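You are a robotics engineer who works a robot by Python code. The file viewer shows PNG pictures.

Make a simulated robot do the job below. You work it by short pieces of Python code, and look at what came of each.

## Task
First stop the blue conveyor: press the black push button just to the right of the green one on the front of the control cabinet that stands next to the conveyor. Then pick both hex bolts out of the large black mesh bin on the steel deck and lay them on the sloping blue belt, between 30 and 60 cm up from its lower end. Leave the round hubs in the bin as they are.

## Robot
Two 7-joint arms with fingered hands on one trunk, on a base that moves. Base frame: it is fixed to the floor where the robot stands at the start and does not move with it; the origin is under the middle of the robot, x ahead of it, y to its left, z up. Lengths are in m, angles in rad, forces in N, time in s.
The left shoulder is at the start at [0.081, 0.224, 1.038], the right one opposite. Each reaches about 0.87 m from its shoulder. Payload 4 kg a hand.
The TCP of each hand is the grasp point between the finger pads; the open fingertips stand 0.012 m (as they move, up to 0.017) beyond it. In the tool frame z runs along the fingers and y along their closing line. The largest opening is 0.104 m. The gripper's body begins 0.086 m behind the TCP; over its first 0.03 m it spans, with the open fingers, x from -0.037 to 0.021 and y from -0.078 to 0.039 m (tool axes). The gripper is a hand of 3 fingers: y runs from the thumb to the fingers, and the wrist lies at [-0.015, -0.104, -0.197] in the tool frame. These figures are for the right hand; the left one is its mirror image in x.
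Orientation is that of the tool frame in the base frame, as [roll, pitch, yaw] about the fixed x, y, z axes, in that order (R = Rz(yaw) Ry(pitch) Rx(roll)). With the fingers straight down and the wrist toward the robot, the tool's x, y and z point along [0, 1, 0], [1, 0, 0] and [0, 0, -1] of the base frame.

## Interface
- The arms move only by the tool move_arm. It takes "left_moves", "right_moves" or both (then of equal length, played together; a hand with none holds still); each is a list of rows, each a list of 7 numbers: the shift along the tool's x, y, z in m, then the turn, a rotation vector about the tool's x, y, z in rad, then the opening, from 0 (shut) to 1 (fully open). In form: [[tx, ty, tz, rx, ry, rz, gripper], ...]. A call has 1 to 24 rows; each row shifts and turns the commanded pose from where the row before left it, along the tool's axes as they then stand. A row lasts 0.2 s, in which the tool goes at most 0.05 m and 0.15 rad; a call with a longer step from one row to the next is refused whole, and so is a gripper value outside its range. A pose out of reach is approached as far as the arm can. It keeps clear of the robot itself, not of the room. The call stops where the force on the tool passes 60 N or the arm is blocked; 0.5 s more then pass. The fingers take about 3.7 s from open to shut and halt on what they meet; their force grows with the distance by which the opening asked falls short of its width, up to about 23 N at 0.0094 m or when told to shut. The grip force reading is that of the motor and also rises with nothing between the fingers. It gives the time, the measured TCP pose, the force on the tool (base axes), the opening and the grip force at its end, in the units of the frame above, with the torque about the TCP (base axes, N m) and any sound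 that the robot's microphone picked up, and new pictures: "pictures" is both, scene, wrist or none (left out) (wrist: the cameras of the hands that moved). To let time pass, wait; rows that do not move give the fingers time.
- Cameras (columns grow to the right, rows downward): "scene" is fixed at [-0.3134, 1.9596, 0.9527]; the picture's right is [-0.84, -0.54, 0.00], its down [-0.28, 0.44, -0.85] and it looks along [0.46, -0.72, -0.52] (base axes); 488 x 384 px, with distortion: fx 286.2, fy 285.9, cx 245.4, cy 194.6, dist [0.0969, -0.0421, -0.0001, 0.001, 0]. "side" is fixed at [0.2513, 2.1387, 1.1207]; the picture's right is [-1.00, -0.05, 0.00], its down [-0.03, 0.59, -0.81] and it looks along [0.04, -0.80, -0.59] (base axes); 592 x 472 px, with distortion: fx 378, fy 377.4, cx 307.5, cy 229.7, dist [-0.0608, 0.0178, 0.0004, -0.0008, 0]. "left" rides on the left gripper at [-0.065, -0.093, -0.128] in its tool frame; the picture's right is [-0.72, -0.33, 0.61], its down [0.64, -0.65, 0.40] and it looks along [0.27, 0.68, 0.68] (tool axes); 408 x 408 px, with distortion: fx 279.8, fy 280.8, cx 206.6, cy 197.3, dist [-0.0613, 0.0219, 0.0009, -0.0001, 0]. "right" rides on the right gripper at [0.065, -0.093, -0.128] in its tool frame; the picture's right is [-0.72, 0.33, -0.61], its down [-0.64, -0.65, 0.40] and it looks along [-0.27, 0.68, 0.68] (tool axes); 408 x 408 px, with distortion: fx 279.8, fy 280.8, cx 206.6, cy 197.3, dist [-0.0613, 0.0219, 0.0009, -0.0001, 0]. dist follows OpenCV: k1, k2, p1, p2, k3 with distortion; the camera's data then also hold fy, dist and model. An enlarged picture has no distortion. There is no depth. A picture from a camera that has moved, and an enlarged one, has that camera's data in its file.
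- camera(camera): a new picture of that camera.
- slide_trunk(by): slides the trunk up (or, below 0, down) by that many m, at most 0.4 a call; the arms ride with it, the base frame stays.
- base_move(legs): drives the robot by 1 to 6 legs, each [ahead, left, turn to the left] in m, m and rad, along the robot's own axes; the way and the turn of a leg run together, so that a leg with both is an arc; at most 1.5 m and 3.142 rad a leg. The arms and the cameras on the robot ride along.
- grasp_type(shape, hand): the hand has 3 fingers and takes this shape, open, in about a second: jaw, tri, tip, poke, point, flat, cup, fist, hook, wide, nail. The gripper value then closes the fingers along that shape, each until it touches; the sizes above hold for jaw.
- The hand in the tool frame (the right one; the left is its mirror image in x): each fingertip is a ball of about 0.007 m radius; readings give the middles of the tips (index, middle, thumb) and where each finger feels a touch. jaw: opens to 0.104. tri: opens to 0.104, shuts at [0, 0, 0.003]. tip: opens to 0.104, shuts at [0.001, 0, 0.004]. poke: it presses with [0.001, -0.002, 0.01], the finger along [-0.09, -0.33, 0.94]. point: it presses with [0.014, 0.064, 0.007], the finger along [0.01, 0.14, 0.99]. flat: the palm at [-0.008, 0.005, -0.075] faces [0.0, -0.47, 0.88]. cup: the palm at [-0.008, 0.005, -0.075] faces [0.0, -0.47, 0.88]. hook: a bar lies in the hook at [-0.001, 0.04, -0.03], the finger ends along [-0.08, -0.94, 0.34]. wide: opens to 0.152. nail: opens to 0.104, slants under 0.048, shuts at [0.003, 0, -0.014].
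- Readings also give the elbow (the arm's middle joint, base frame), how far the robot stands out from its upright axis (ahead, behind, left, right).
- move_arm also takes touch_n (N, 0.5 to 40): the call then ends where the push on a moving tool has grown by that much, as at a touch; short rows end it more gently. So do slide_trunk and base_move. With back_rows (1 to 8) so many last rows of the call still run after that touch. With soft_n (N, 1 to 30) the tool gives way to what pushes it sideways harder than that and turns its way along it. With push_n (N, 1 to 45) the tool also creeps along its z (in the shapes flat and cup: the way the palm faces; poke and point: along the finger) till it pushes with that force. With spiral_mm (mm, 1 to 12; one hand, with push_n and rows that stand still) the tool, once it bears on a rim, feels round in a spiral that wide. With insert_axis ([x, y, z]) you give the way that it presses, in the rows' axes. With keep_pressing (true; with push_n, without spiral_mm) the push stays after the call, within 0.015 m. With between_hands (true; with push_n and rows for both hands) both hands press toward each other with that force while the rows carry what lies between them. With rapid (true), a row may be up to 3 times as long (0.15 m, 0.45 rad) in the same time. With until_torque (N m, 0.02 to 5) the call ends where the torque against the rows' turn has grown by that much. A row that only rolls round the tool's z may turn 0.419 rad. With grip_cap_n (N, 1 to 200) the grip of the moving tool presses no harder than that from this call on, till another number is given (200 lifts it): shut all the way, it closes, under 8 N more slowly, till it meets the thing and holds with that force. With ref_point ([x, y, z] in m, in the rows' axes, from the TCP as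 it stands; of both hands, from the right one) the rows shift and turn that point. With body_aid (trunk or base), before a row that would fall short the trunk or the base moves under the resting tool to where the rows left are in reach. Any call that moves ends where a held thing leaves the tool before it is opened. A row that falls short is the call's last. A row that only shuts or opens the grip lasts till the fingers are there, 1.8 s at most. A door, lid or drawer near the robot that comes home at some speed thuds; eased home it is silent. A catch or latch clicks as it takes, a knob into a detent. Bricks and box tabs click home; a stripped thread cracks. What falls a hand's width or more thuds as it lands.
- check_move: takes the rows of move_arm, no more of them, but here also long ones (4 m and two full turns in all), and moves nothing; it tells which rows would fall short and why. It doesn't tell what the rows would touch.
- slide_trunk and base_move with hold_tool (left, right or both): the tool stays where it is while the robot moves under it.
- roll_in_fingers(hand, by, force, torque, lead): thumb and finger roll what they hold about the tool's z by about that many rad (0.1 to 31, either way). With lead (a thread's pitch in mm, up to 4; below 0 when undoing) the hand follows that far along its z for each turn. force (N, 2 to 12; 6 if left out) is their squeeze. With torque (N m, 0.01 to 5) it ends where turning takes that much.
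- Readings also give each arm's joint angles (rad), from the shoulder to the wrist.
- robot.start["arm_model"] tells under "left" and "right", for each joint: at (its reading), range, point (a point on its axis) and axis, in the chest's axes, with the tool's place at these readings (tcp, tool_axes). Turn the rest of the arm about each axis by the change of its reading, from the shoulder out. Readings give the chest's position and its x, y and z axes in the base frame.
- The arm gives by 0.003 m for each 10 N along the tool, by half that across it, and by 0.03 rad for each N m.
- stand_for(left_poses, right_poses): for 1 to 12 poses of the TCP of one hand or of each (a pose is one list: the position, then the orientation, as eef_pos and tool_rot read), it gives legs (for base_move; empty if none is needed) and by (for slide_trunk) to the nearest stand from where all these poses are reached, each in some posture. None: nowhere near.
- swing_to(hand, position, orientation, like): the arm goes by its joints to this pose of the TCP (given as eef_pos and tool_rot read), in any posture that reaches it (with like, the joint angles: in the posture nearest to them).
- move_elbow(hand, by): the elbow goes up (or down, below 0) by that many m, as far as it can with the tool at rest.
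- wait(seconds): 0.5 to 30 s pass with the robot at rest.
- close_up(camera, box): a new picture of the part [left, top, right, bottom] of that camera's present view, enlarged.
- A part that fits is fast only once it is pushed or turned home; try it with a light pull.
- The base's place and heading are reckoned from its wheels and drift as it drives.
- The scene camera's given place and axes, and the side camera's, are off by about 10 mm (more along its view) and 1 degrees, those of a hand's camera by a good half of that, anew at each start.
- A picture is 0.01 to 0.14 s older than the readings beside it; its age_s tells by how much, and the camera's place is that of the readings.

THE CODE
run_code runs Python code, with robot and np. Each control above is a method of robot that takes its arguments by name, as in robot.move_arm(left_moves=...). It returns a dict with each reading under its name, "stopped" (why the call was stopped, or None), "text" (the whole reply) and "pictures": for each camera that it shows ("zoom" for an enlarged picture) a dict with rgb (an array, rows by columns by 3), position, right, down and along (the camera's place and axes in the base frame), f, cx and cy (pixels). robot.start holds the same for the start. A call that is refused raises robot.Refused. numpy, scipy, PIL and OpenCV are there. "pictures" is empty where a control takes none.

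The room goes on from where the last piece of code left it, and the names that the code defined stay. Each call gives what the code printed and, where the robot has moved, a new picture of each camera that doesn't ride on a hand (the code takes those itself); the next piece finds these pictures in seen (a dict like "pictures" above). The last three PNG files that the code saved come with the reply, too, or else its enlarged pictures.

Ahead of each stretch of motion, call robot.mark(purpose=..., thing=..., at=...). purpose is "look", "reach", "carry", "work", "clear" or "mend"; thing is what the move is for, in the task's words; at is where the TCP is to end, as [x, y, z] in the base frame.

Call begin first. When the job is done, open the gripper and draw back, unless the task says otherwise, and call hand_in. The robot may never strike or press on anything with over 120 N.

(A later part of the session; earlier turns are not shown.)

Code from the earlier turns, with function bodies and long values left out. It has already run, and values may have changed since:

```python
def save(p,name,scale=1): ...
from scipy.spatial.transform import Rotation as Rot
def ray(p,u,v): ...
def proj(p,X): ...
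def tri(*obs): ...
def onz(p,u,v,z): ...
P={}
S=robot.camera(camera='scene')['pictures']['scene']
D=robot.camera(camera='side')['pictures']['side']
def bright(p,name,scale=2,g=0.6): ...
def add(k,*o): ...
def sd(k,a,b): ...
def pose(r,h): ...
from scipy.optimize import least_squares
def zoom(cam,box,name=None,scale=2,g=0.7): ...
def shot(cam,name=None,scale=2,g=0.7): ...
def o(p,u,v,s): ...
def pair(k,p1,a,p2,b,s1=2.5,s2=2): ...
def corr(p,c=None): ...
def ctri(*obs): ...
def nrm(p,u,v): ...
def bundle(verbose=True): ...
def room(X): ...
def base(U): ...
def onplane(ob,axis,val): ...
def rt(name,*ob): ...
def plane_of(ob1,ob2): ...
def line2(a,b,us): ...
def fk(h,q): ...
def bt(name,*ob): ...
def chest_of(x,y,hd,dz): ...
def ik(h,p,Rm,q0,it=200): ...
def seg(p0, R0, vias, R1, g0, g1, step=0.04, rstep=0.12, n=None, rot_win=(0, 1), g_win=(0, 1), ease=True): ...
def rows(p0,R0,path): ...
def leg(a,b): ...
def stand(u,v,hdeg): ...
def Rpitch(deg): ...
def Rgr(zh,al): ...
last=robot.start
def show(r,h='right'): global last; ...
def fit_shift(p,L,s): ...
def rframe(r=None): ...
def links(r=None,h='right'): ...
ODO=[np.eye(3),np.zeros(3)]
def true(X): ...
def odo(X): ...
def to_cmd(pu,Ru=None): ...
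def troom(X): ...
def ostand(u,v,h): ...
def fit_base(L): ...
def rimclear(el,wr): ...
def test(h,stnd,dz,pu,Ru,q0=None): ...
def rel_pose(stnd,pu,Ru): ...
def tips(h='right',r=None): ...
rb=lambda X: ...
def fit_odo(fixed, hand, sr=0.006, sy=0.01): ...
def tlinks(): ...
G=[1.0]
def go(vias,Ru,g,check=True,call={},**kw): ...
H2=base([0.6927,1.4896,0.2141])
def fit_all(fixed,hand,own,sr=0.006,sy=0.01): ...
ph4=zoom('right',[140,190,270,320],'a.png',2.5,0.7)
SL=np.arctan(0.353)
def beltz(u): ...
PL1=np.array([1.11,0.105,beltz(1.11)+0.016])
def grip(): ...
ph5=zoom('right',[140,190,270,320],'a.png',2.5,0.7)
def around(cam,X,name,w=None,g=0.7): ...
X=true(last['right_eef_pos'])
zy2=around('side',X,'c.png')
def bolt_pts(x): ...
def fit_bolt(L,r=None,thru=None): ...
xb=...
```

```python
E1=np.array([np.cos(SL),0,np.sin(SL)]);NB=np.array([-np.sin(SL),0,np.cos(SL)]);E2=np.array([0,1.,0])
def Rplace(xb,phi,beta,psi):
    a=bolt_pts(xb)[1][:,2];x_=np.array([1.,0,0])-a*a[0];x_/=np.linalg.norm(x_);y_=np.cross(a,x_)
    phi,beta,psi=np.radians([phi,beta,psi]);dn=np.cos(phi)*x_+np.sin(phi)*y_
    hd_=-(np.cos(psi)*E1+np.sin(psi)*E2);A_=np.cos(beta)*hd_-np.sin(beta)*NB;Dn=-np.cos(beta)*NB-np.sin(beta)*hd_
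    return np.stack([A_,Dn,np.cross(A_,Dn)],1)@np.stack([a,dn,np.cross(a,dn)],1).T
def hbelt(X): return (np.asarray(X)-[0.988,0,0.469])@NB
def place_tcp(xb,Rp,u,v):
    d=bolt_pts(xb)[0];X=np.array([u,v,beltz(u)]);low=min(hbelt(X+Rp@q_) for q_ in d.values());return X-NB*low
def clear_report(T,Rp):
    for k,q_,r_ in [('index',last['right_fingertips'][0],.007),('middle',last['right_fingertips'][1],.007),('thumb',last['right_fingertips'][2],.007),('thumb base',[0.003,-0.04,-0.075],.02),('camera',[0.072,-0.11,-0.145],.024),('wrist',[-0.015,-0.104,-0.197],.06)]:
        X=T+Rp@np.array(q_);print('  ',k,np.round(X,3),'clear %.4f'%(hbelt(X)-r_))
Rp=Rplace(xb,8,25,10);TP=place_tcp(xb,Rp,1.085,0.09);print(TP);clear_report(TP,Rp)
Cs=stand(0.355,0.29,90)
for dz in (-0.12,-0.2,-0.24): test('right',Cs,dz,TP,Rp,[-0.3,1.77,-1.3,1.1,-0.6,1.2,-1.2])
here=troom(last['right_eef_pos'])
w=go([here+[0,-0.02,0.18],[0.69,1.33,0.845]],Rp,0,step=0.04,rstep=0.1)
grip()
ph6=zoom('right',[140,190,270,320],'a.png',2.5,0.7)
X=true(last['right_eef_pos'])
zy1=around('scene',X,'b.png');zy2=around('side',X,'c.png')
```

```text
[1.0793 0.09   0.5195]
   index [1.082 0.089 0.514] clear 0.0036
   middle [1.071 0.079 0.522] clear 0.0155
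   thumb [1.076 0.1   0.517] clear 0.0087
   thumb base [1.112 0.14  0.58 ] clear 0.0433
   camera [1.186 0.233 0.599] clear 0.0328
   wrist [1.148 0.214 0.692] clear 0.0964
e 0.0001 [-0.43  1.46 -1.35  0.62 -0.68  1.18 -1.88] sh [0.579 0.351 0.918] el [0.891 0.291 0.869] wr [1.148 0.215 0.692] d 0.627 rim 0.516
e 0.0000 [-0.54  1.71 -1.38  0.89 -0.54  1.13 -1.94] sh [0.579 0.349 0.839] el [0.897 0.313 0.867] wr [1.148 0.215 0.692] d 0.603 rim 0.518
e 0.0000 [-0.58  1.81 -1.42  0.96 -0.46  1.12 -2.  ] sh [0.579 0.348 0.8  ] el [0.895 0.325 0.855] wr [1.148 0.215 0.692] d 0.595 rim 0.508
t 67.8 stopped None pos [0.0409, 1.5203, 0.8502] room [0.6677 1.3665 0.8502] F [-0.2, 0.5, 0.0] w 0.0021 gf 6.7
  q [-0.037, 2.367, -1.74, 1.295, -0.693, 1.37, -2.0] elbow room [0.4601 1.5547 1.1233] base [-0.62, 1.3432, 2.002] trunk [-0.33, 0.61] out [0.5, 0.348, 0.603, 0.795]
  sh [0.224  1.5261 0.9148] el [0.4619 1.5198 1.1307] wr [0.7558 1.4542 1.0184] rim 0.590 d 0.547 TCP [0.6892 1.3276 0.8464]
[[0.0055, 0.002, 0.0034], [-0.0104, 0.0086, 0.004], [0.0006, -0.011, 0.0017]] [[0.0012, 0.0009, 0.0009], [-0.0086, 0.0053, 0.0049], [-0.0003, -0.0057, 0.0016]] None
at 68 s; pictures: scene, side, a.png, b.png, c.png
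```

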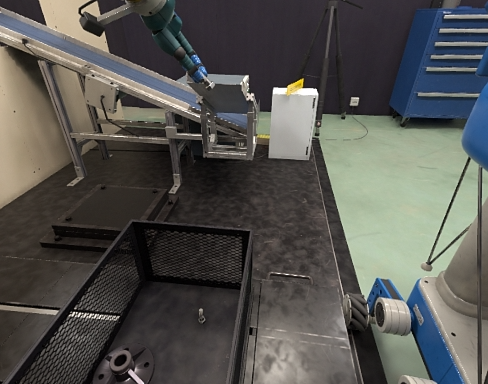

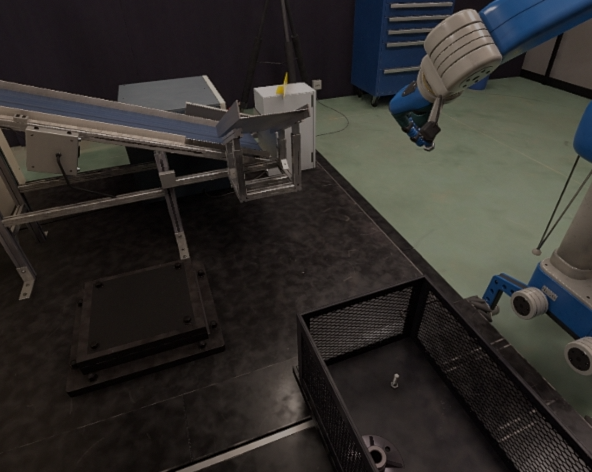

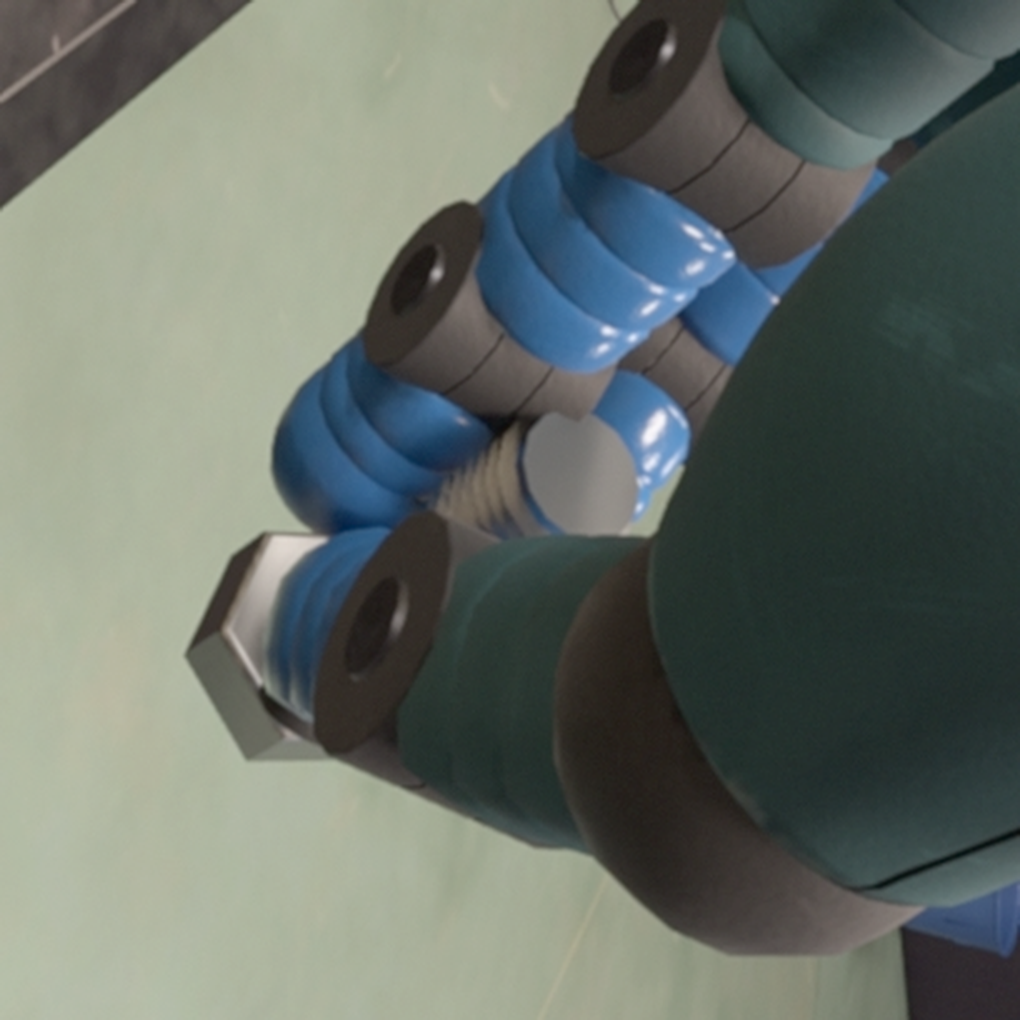

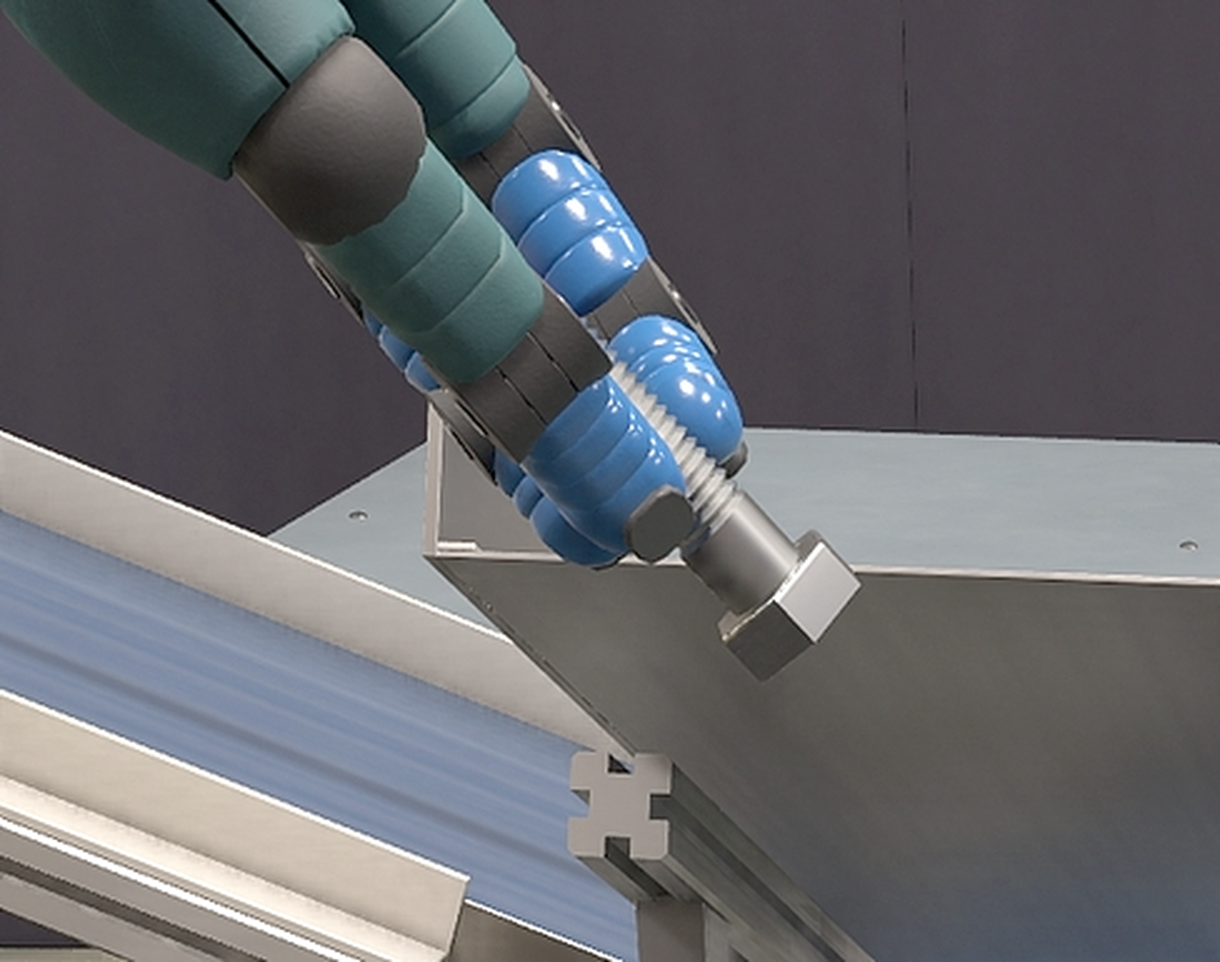

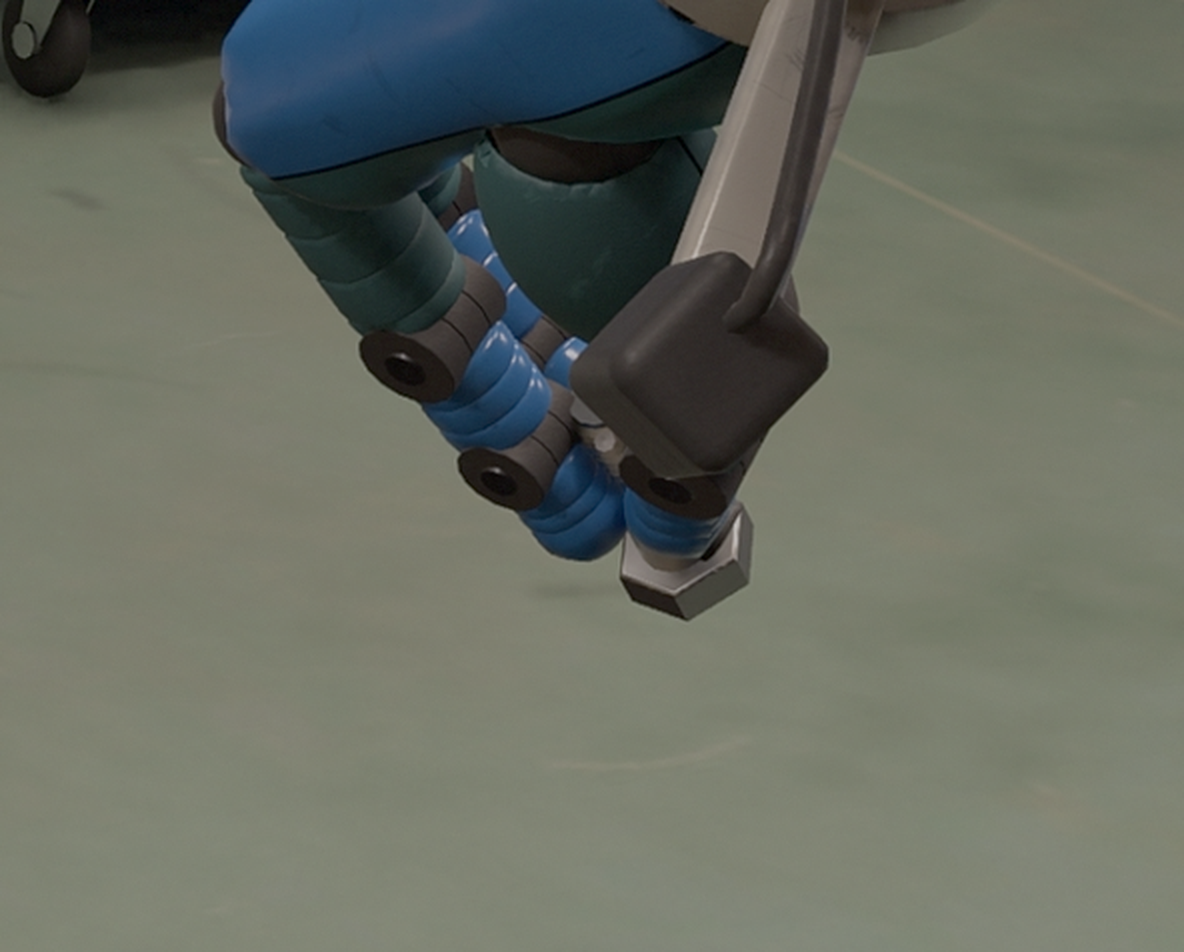

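```python
def tbase(): 
    c0,Rb=rframe();f_=room(ODO[0]@Rb[:,0]);print('base true',troom(c0),np.degrees(np.arctan2(f_[1],f_[0])))
tbase();ODO_B=[a.copy() for a in ODO]
W1=ostand(-0.02,0.85,90);W2=ostand(0.35,0.285,90)
lgs=[leg(last['robot x, y, heading'],W1),leg(W1,W2)];print(lgs)
show(robot.base_move(legs=lgs));tlinks();tbase();grip()
ph7=shot('right','a.png',2.5,0.7)
X=true(last['right_eef_pos'])
zy1=around('scene',X,'b.png');zy2=around('side',X,'c.png')
for t in tips(): print(proj(corr(zy1),true(t))*2.5,proj(corr(zy2),true(t))*2)
```

```text
base true [ 0.0163  1.4662 -0.0014] 88.51972790277091
[[-0.6165729411784179, 0.02831501740079093, 0.025815025614193132], [-0.5649790686157797, -0.37000255157958617, 0.0]]
t 75.1 stopped None pos [0.8637, 0.6529, 0.8495] room [1.0567 0.2359 0.8495] F [0.1, -0.2, 0.1] w 0.0028 gf 9.5
  q [-0.04, 2.391, -1.742, 1.328, -0.695, 1.358, -1.993] elbow room [0.8407 0.4141 1.1318] base [0.2119, 0.4504, 2.042] trunk [-0.329, 0.611] out [0.5, 0.347, 0.599, 0.795]
  sh [0.5779 0.3662 0.9051] el [0.8121 0.3709 1.1252] wr [1.1065 0.3157 1.0087] rim 0.708 d 0.541 TCP [1.0448 0.1861 0.8371]
base true [ 0.3688  0.2979 -0.0102] 90.81160871576344
[[0.0055, 0.002, 0.0034], [-0.0124, 0.0074, 0.0045], [0.0009, -0.0099, 0.0021]] [[0.0016, -0.0001, 0.0034], [-0.0074, 0.0038, 0.0039], [-0.0006, -0.0056, 0.0023]] None
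[613.5538 493.8166] [598.9438 510.1243]
[653.5747 463.7807] [629.7644 471.7054]
[622.2858 484.0879] [619.2803 501.5538]
at 75 s; pictures: scene, side, a.png, b.png, c.png
```

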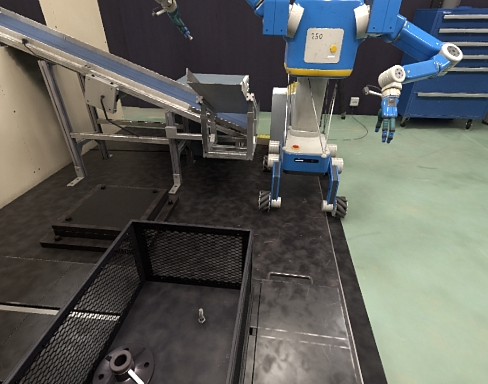

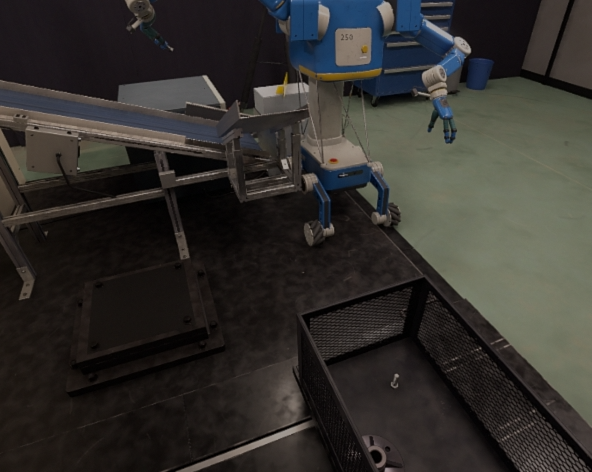

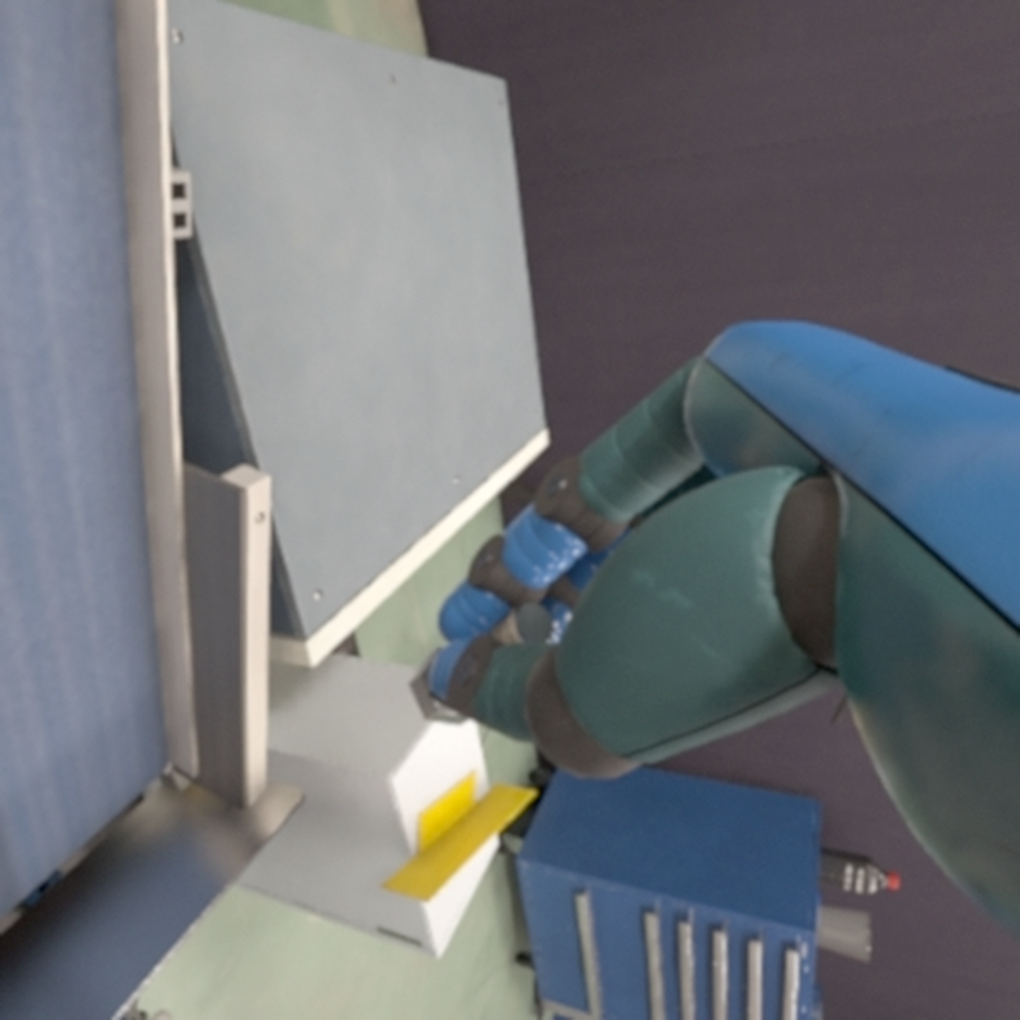

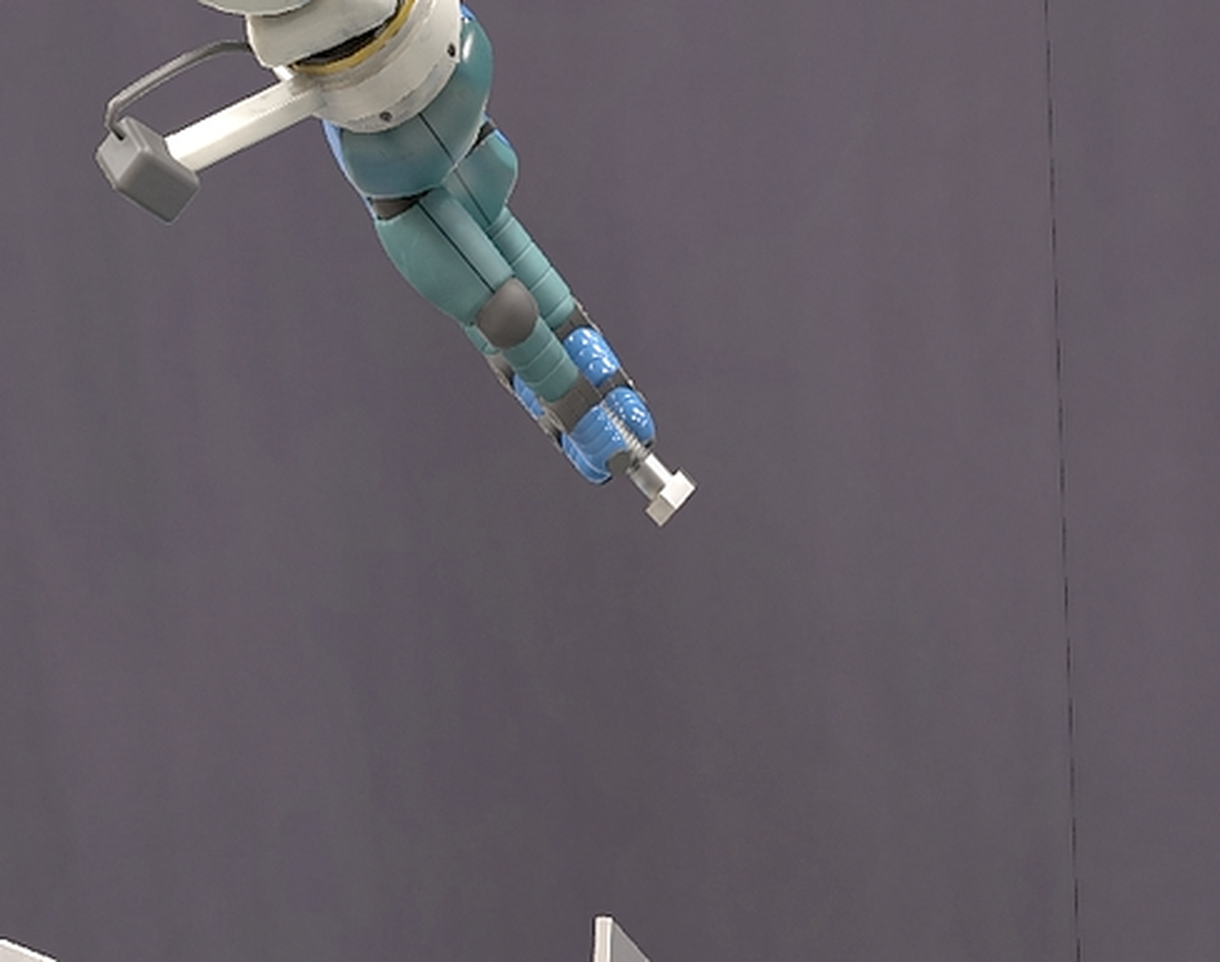

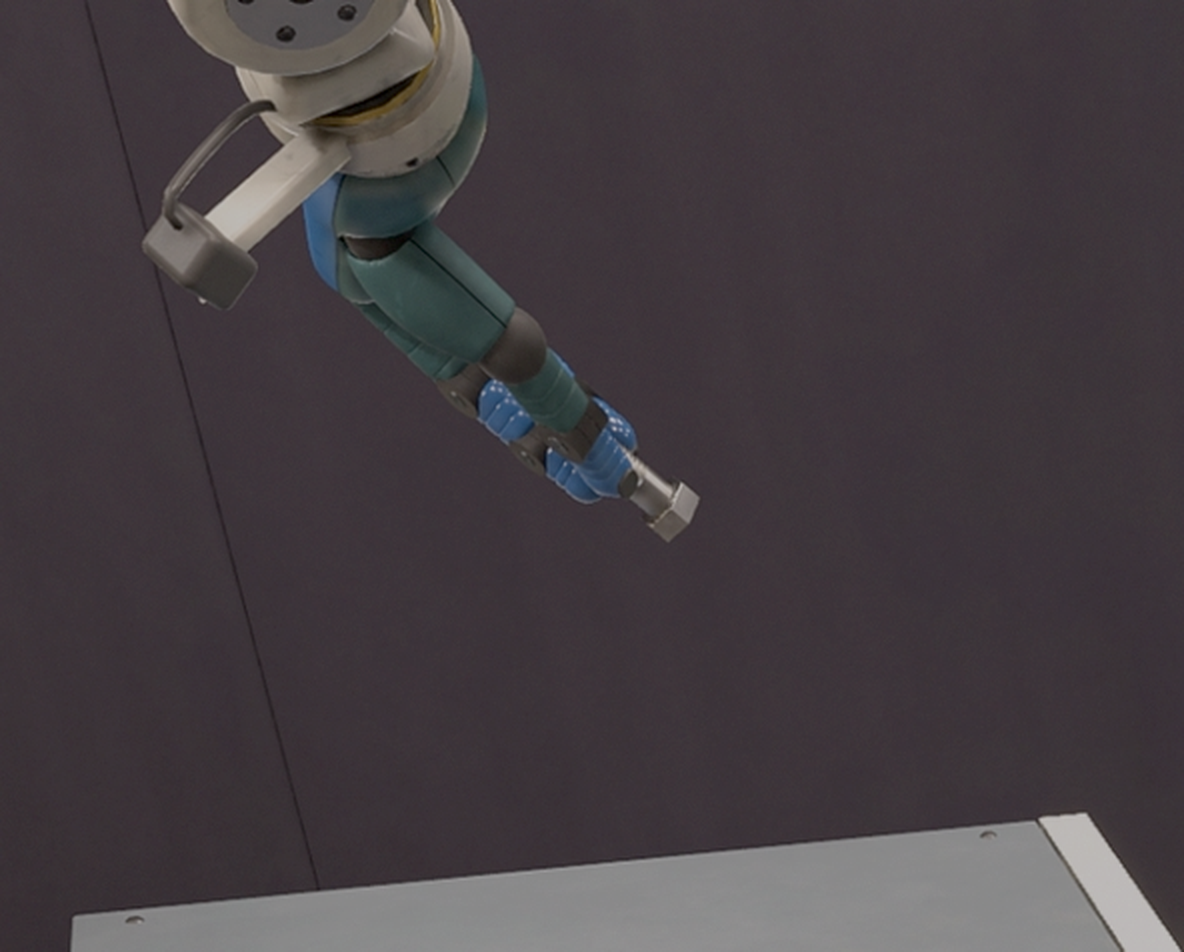

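```python
def level_odo():
    pc_=np.array(last['right_eef_pos']);tc=true(pc_);ODO[0]=Rot.from_euler('z',np.arctan2(ODO[0][1,0],ODO[0][0,0])).as_matrix();ODO[1]=tc-ODO[0]@pc_;ODO[1][2]=0
level_odo();tr=tips()
fxc=[(tr[0],o(zy1,596,467,2.5)),(tr[1],o(zy1,637,430,2.5)),(tr[2],o(zy1,610,454,2.5)),(tr[0],o(zy2,588,485,2)),(tr[1],o(zy2,619,441,2)),(tr[2],o(zy2,612,475,2))]
hdc=[(P['cab_s'],o(ph7,455,482,2.5)),(P['cab_s2'],o(ph7,393,79,2.5)),(P['box_nl'],o(ph7,390,775,2.5)),(P['box_nr'],o(ph7,440,956,2.5)),(P['sign_tr'],o(ph7,538,790,2.5)),(P['sign_bl'],o(ph7,384,886,2.5)),(base([0.6615,-0.0455,0.4839]),o(ph7,304,795,2.5))]
fit_odo(fxc,hdc,sr=0.004,sy=0.02);tbase()
def ctrue(p):
    q=corr(p)
    if p['cam'] in('left','right'):
        q['position']=true(q['position'])
        for k in('right','down','along'): q[k]=ODO[0]@q[k]
    return q
def onbelt(ob,h=0):
    o_,r=ray(ctrue(ob[0]),*ob[1:]);o_=room(o_);r=room(r);return o_+r*(h-hbelt(o_))/(r@NB)
for u,v in [(168,768),(80,845),(0,912),(118,5),(140,450)]: print('belt edge',onbelt(o(ph7,u,v,2.5)))
for u,v in [(167,5),(181,450)]: print('rail top',onbelt(o(ph7,u,v,2.5),0.031))
ph8=zoom('right',[140,190,270,320],'a.png',2.5,0.7)
ph9=zoom('right',[0,268,140,408],'b.png',2.5,0.7)
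```

```text
shift [ 0.0019  0.0105 -0.002 ] rot [ 0.0006  0.0973 -0.5174] res [1.4 1.2 1.1 0.8 0.9 0.9 0.5 0.9 1.4 0.2 0.9 0.5 1.7] TCP [1.0467 0.1967 0.8475]
base true [ 0.3719  0.3087 -0.0009] 90.29537983490437
belt edge [0.7042 0.0058 0.3688]
belt edge [0.7069 0.1004 0.3698]
belt edge [0.7117 0.1681 0.3715]
belt edge [ 1.277  -0.0006  0.571 ]
belt edge [1.0238 0.0046 0.4816]
rail top [ 1.2707 -0.0044  0.6017]
rail top [ 1.0213 -0.003   0.5136]
at 75 s; pictures: a.png, b.png
```

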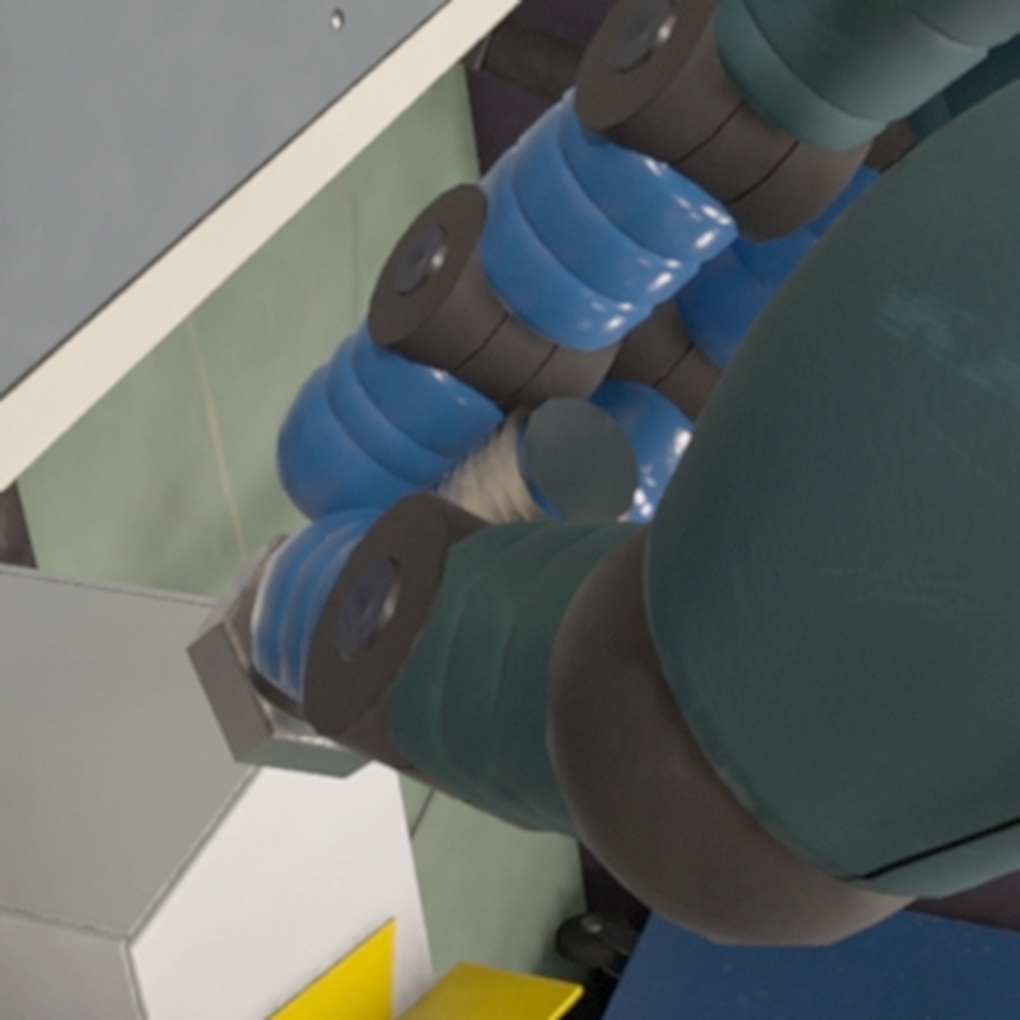

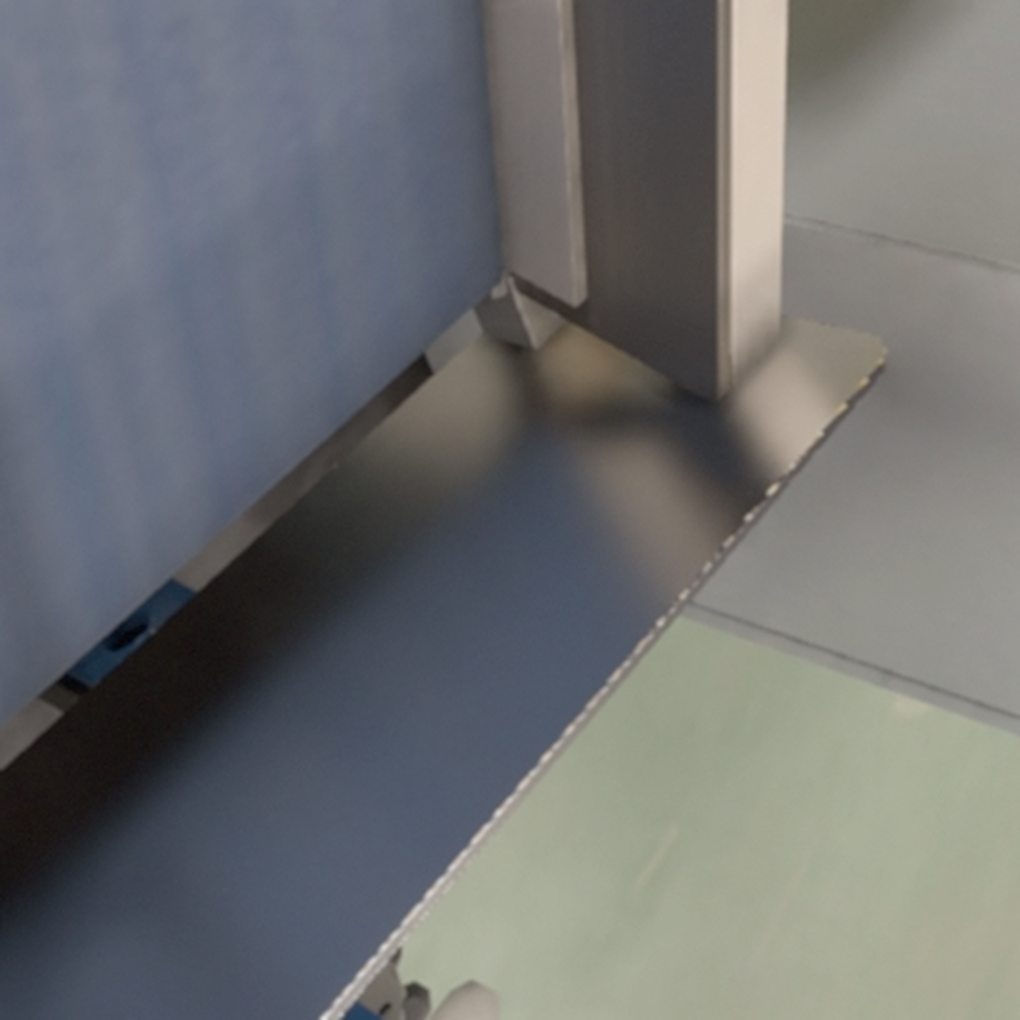

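```python
xb=fit_bolt([('tip',o(ph8,580,462,2.5)),('t0',o(ph8,223,620,2.5)),('t5',o(ph8,273,734,2.5)),('b0',o(ph8,187,650,2.5)),('b5',o(ph8,237,761,2.5)),('b4',o(ph8,345,778,2.5)),('t1',o(ph8,280,534,2.5)),('he',o(zy1,676,505,2.5)),('he',o(zy2,682,517,2))],thru=[-0.004,-0.001,0.003])
Rp=Rplace(xb,8,26,14);TP=place_tcp(xb,Rp,1.095,0.09);print(TP);clear_report(TP,Rp)
robot.mark(purpose='carry',thing='first hex bolt',at=[float(a) for a in to_cmd(TP)])
p,Rm=pose(last,'right');pe,Re=to_cmd(TP-NB*0.008,Rp);print(robot.check_move(right_moves=rows(p,Rm,seg(p,Rm,[pe],Re,0,0)))['text'])
w=go([TP+NB*0.12,TP+NB*0.014],Rp,0,step=0.04,rstep=0.1);grip()
ph8=shot('right','a.png',2.5,0.7)
X=true(last['right_eef_pos'])
zy1=around('scene',X,'b.png');zy2=around('side',X,'c.png')
for t in tips(): print(proj(corr(zy1),true(t))*2.5,proj(corr(zy2),true(t))*2)
```

```text
cost 7.620801468562397 tip [-0.0023  0.0007 -0.018 ] head end [-0.0089 -0.0012  0.0285] axis [-0.14   -0.0405  0.9893] corner dir [ 0.9185 -0.3785  0.1145]
[1.0896 0.09   0.5221]
   index [1.092 0.089 0.516] clear 0.0027
   middle [1.08  0.079 0.526] clear 0.0162
   thumb [1.086 0.099 0.52 ] clear 0.0084
   thumb base [1.12  0.145 0.579] clear 0.0402
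   camera [1.187 0.244 0.592] clear 0.0262
   wrist [1.153 0.227 0.687] clear 0.0902
every row is in reach
right fingertips at the last pose, as now bent (base frame): [[0.956, 0.578, 0.509], [0.95, 0.564, 0.52], [0.945, 0.584, 0.514]]
t 78.5 stopped None pos [0.9467, 0.5773, 0.5365] room [1.1009 0.1327 0.5365] F [-0.9, -1.0, -0.7] w 0.0036 gf 7.1
  q [-0.194, 1.459, -1.95, 0.656, -0.346, 1.073, -2.023] elbow room [0.9137 0.3722 0.8555] base [0.2118, 0.4503, 2.042] trunk [-0.329, 0.611] out [0.499, 0.348, 0.599, 0.828]
  sh [0.5789 0.3807 0.9135] el [0.894  0.3423 0.8634] wr [1.1466 0.2314 0.6985] rim 0.514 d 0.625 TCP [1.0863 0.0918 0.5344]
[[0.0058, 0.0021, 0.0027], [-0.0113, 0.0085, 0.0043], [-0.001, -0.0115, 0.0018]] [[0.0014, 0.0009, 0.001], [-0.0088, 0.0051, 0.0036], [-0.0017, -0.0055, 0.0015]] None
[609.7193 497.5332] [600.5168 501.3006]
[641.6398 470.3172] [623.7575 464.6129]
[623.1606 493.1572] [625.911  495.7477]
at 78 s; pictures: scene, side, a.png, b.png, c.png
```

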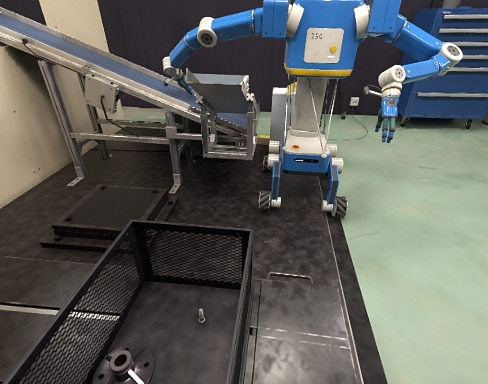

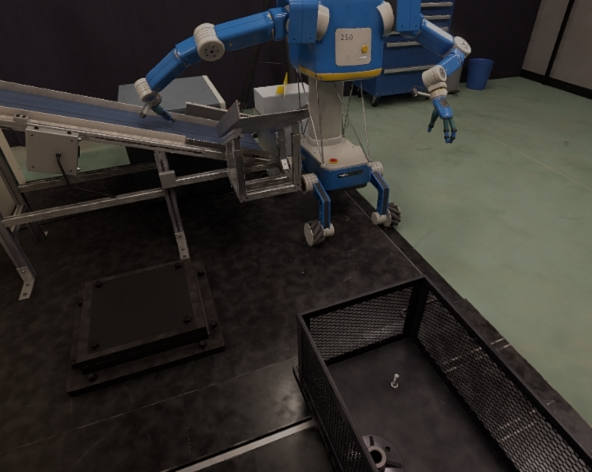

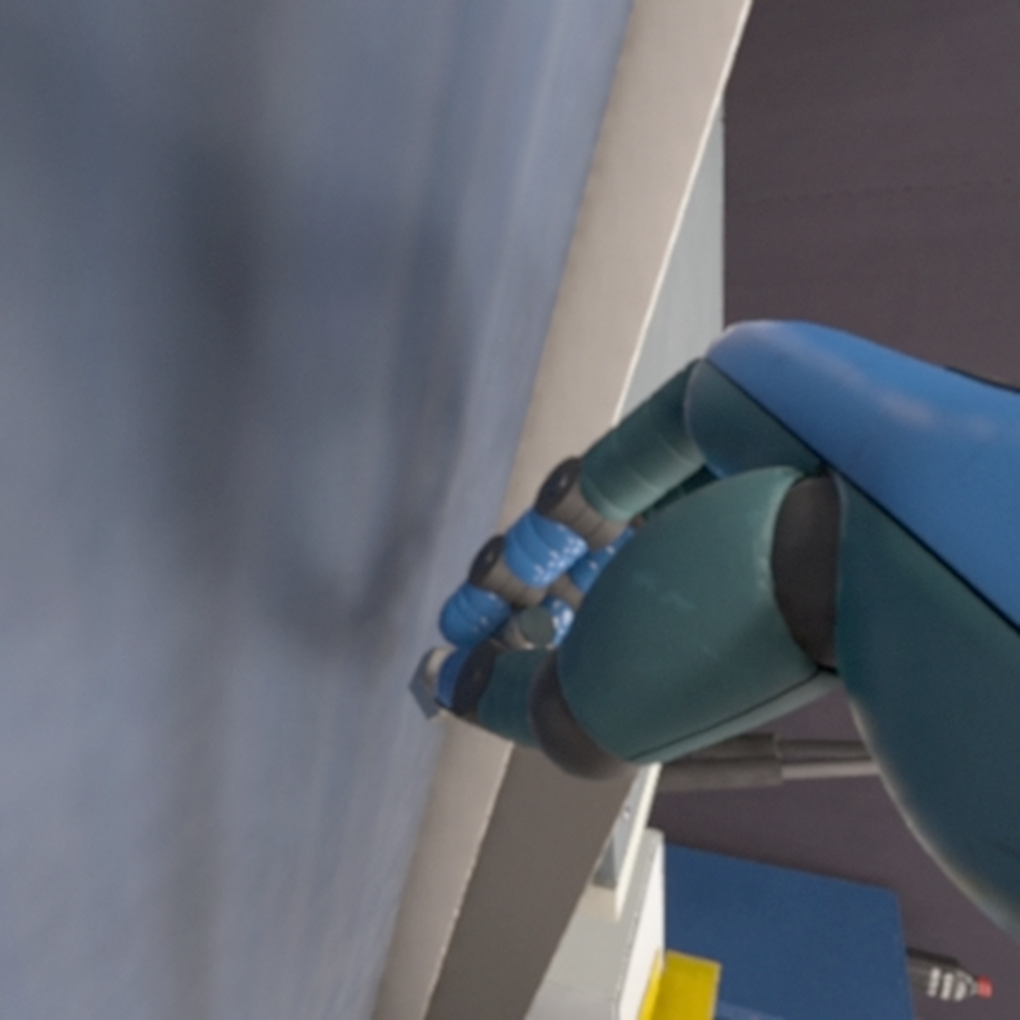

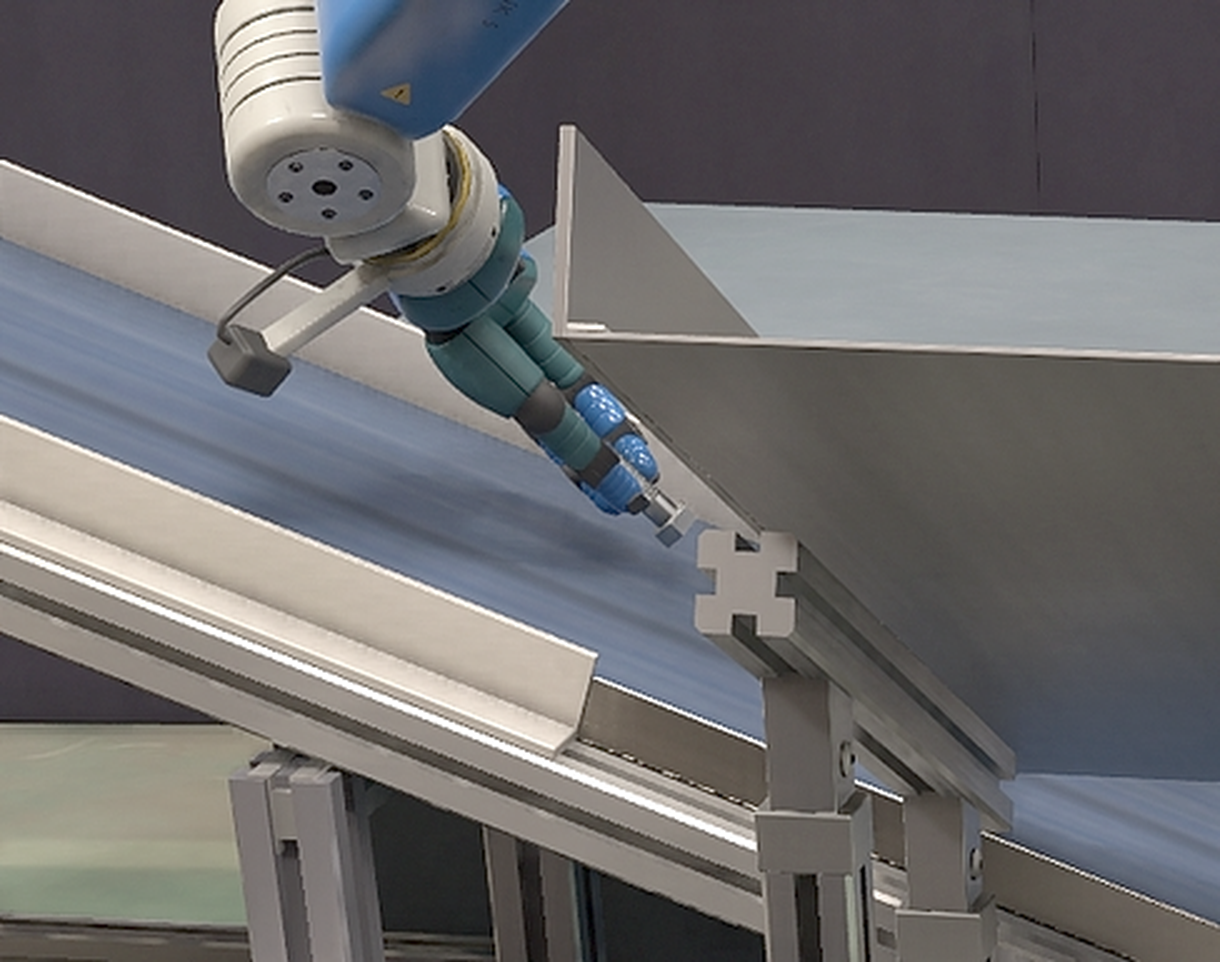

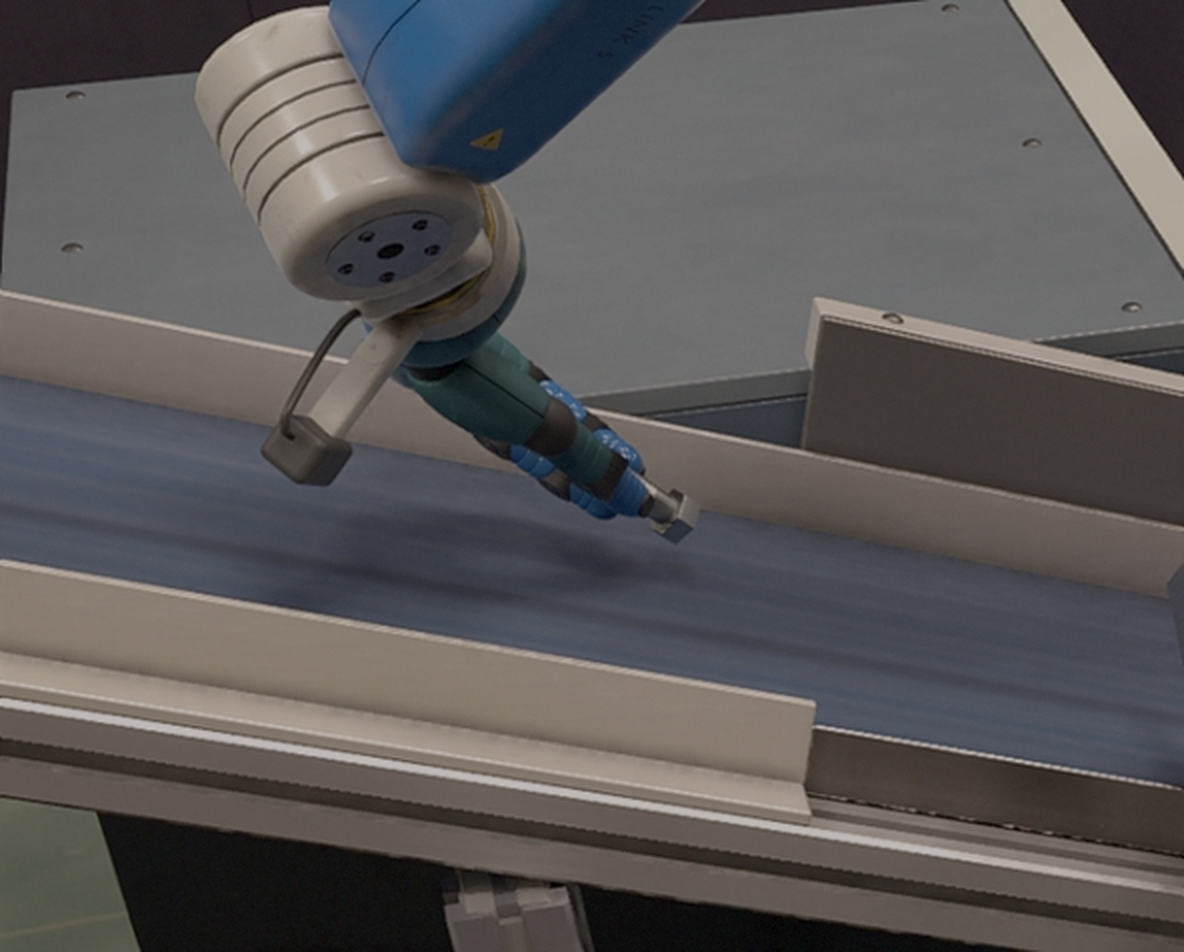

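```python
print([onplane((ctrue(ph8)|{'cam':'none'},*o(ph8,u,v,2.5)[1:]),1,0.0) for u,v in []])
for u,v in [(632,3),(500,527),(372,1015)]: print('edge',onbelt(o(ph8,u,v,2.5)))
p,Rm=pose(last,'right');dn=ODO[0].T@base(-NB)
rw=[[float(a) for a in np.r_[Rm.T@dn*s,0,0,0,0]] for s in [0.003]*3+[0.0012]*9]
show(robot.move_arm(right_moves=rw,touch_n=2));tlinks();grip();print(last['text'].split('\n')[-8:]);print((troom(last['right_eef_pos'])-TP)@NB)
ph9=zoom('right',[120,190,250,320],'a.png',2.5,0.7)
zy2=around('side',X,'c.png')
```

```text
[]
edge [1.2388 0.0049 0.5575]
edge [1.0776 0.0018 0.5006]
edge [0.7517 0.008  0.3856]
t 80.8 stopped stopped in row 9 (right hand): the force on the tool changed by as much as was asked; the commanded pose now lies on the row's line, as far along as the tool got pos [0.9504, 0.576, 0.5251] room [1.1037 0.13   0.5251] F [-0.6, 0.4, 0.0] w 0.003 gf 8.0
  q [-0.23, 1.384, -1.93, 0.529, -0.321, 1.124, -2.039] elbow room [0.9075 0.3617 0.8356] base [0.2118, 0.4504, 2.042] trunk [-0.329, 0.611] out [0.499, 0.348, 0.6, 0.832]
  sh [0.5775 0.3791 0.9135] el [0.887  0.3309 0.8416] wr [1.1496 0.2285 0.6871] rim 0.492 d 0.633 TCP [1.089 0.089 0.523]
[[0.0058, 0.0021, 0.0027], [-0.0109, 0.0079, 0.0032], [0.0004, -0.0112, 0.0027]] [[0.0011, 0.001, 0.0009], [-0.0077, 0.0043, 0.0042], [-0.0004, -0.0056, 0.0031]] None
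["right joints allow a turn about the tool's z of: [0.175, -0.698]", 'trunk travel left (down, up): [-0.329, 0.611]', 'robot x, y, heading: [0.2118, 0.4504, 2.042]', 'stands out: [0.499, 0.348, 0.6, 0.832]', 'chest position: [0.199, 0.4443, 0.9179]', 'chest axes: [[-0.4565, 0.8897, -0.0014], [-0.8896, -0.4564, -0.016], [-0.0149, -0.0061, 0.9999]]', 'stops so far: 1', "stopped in row 9 (right hand): the force on the tool changed by as much as was asked; the commanded pose now lies on the row's line, as far along as the tool got"]
0.0010396839596296694
at 81 s; pictures: scene, side, a.png, c.png
```

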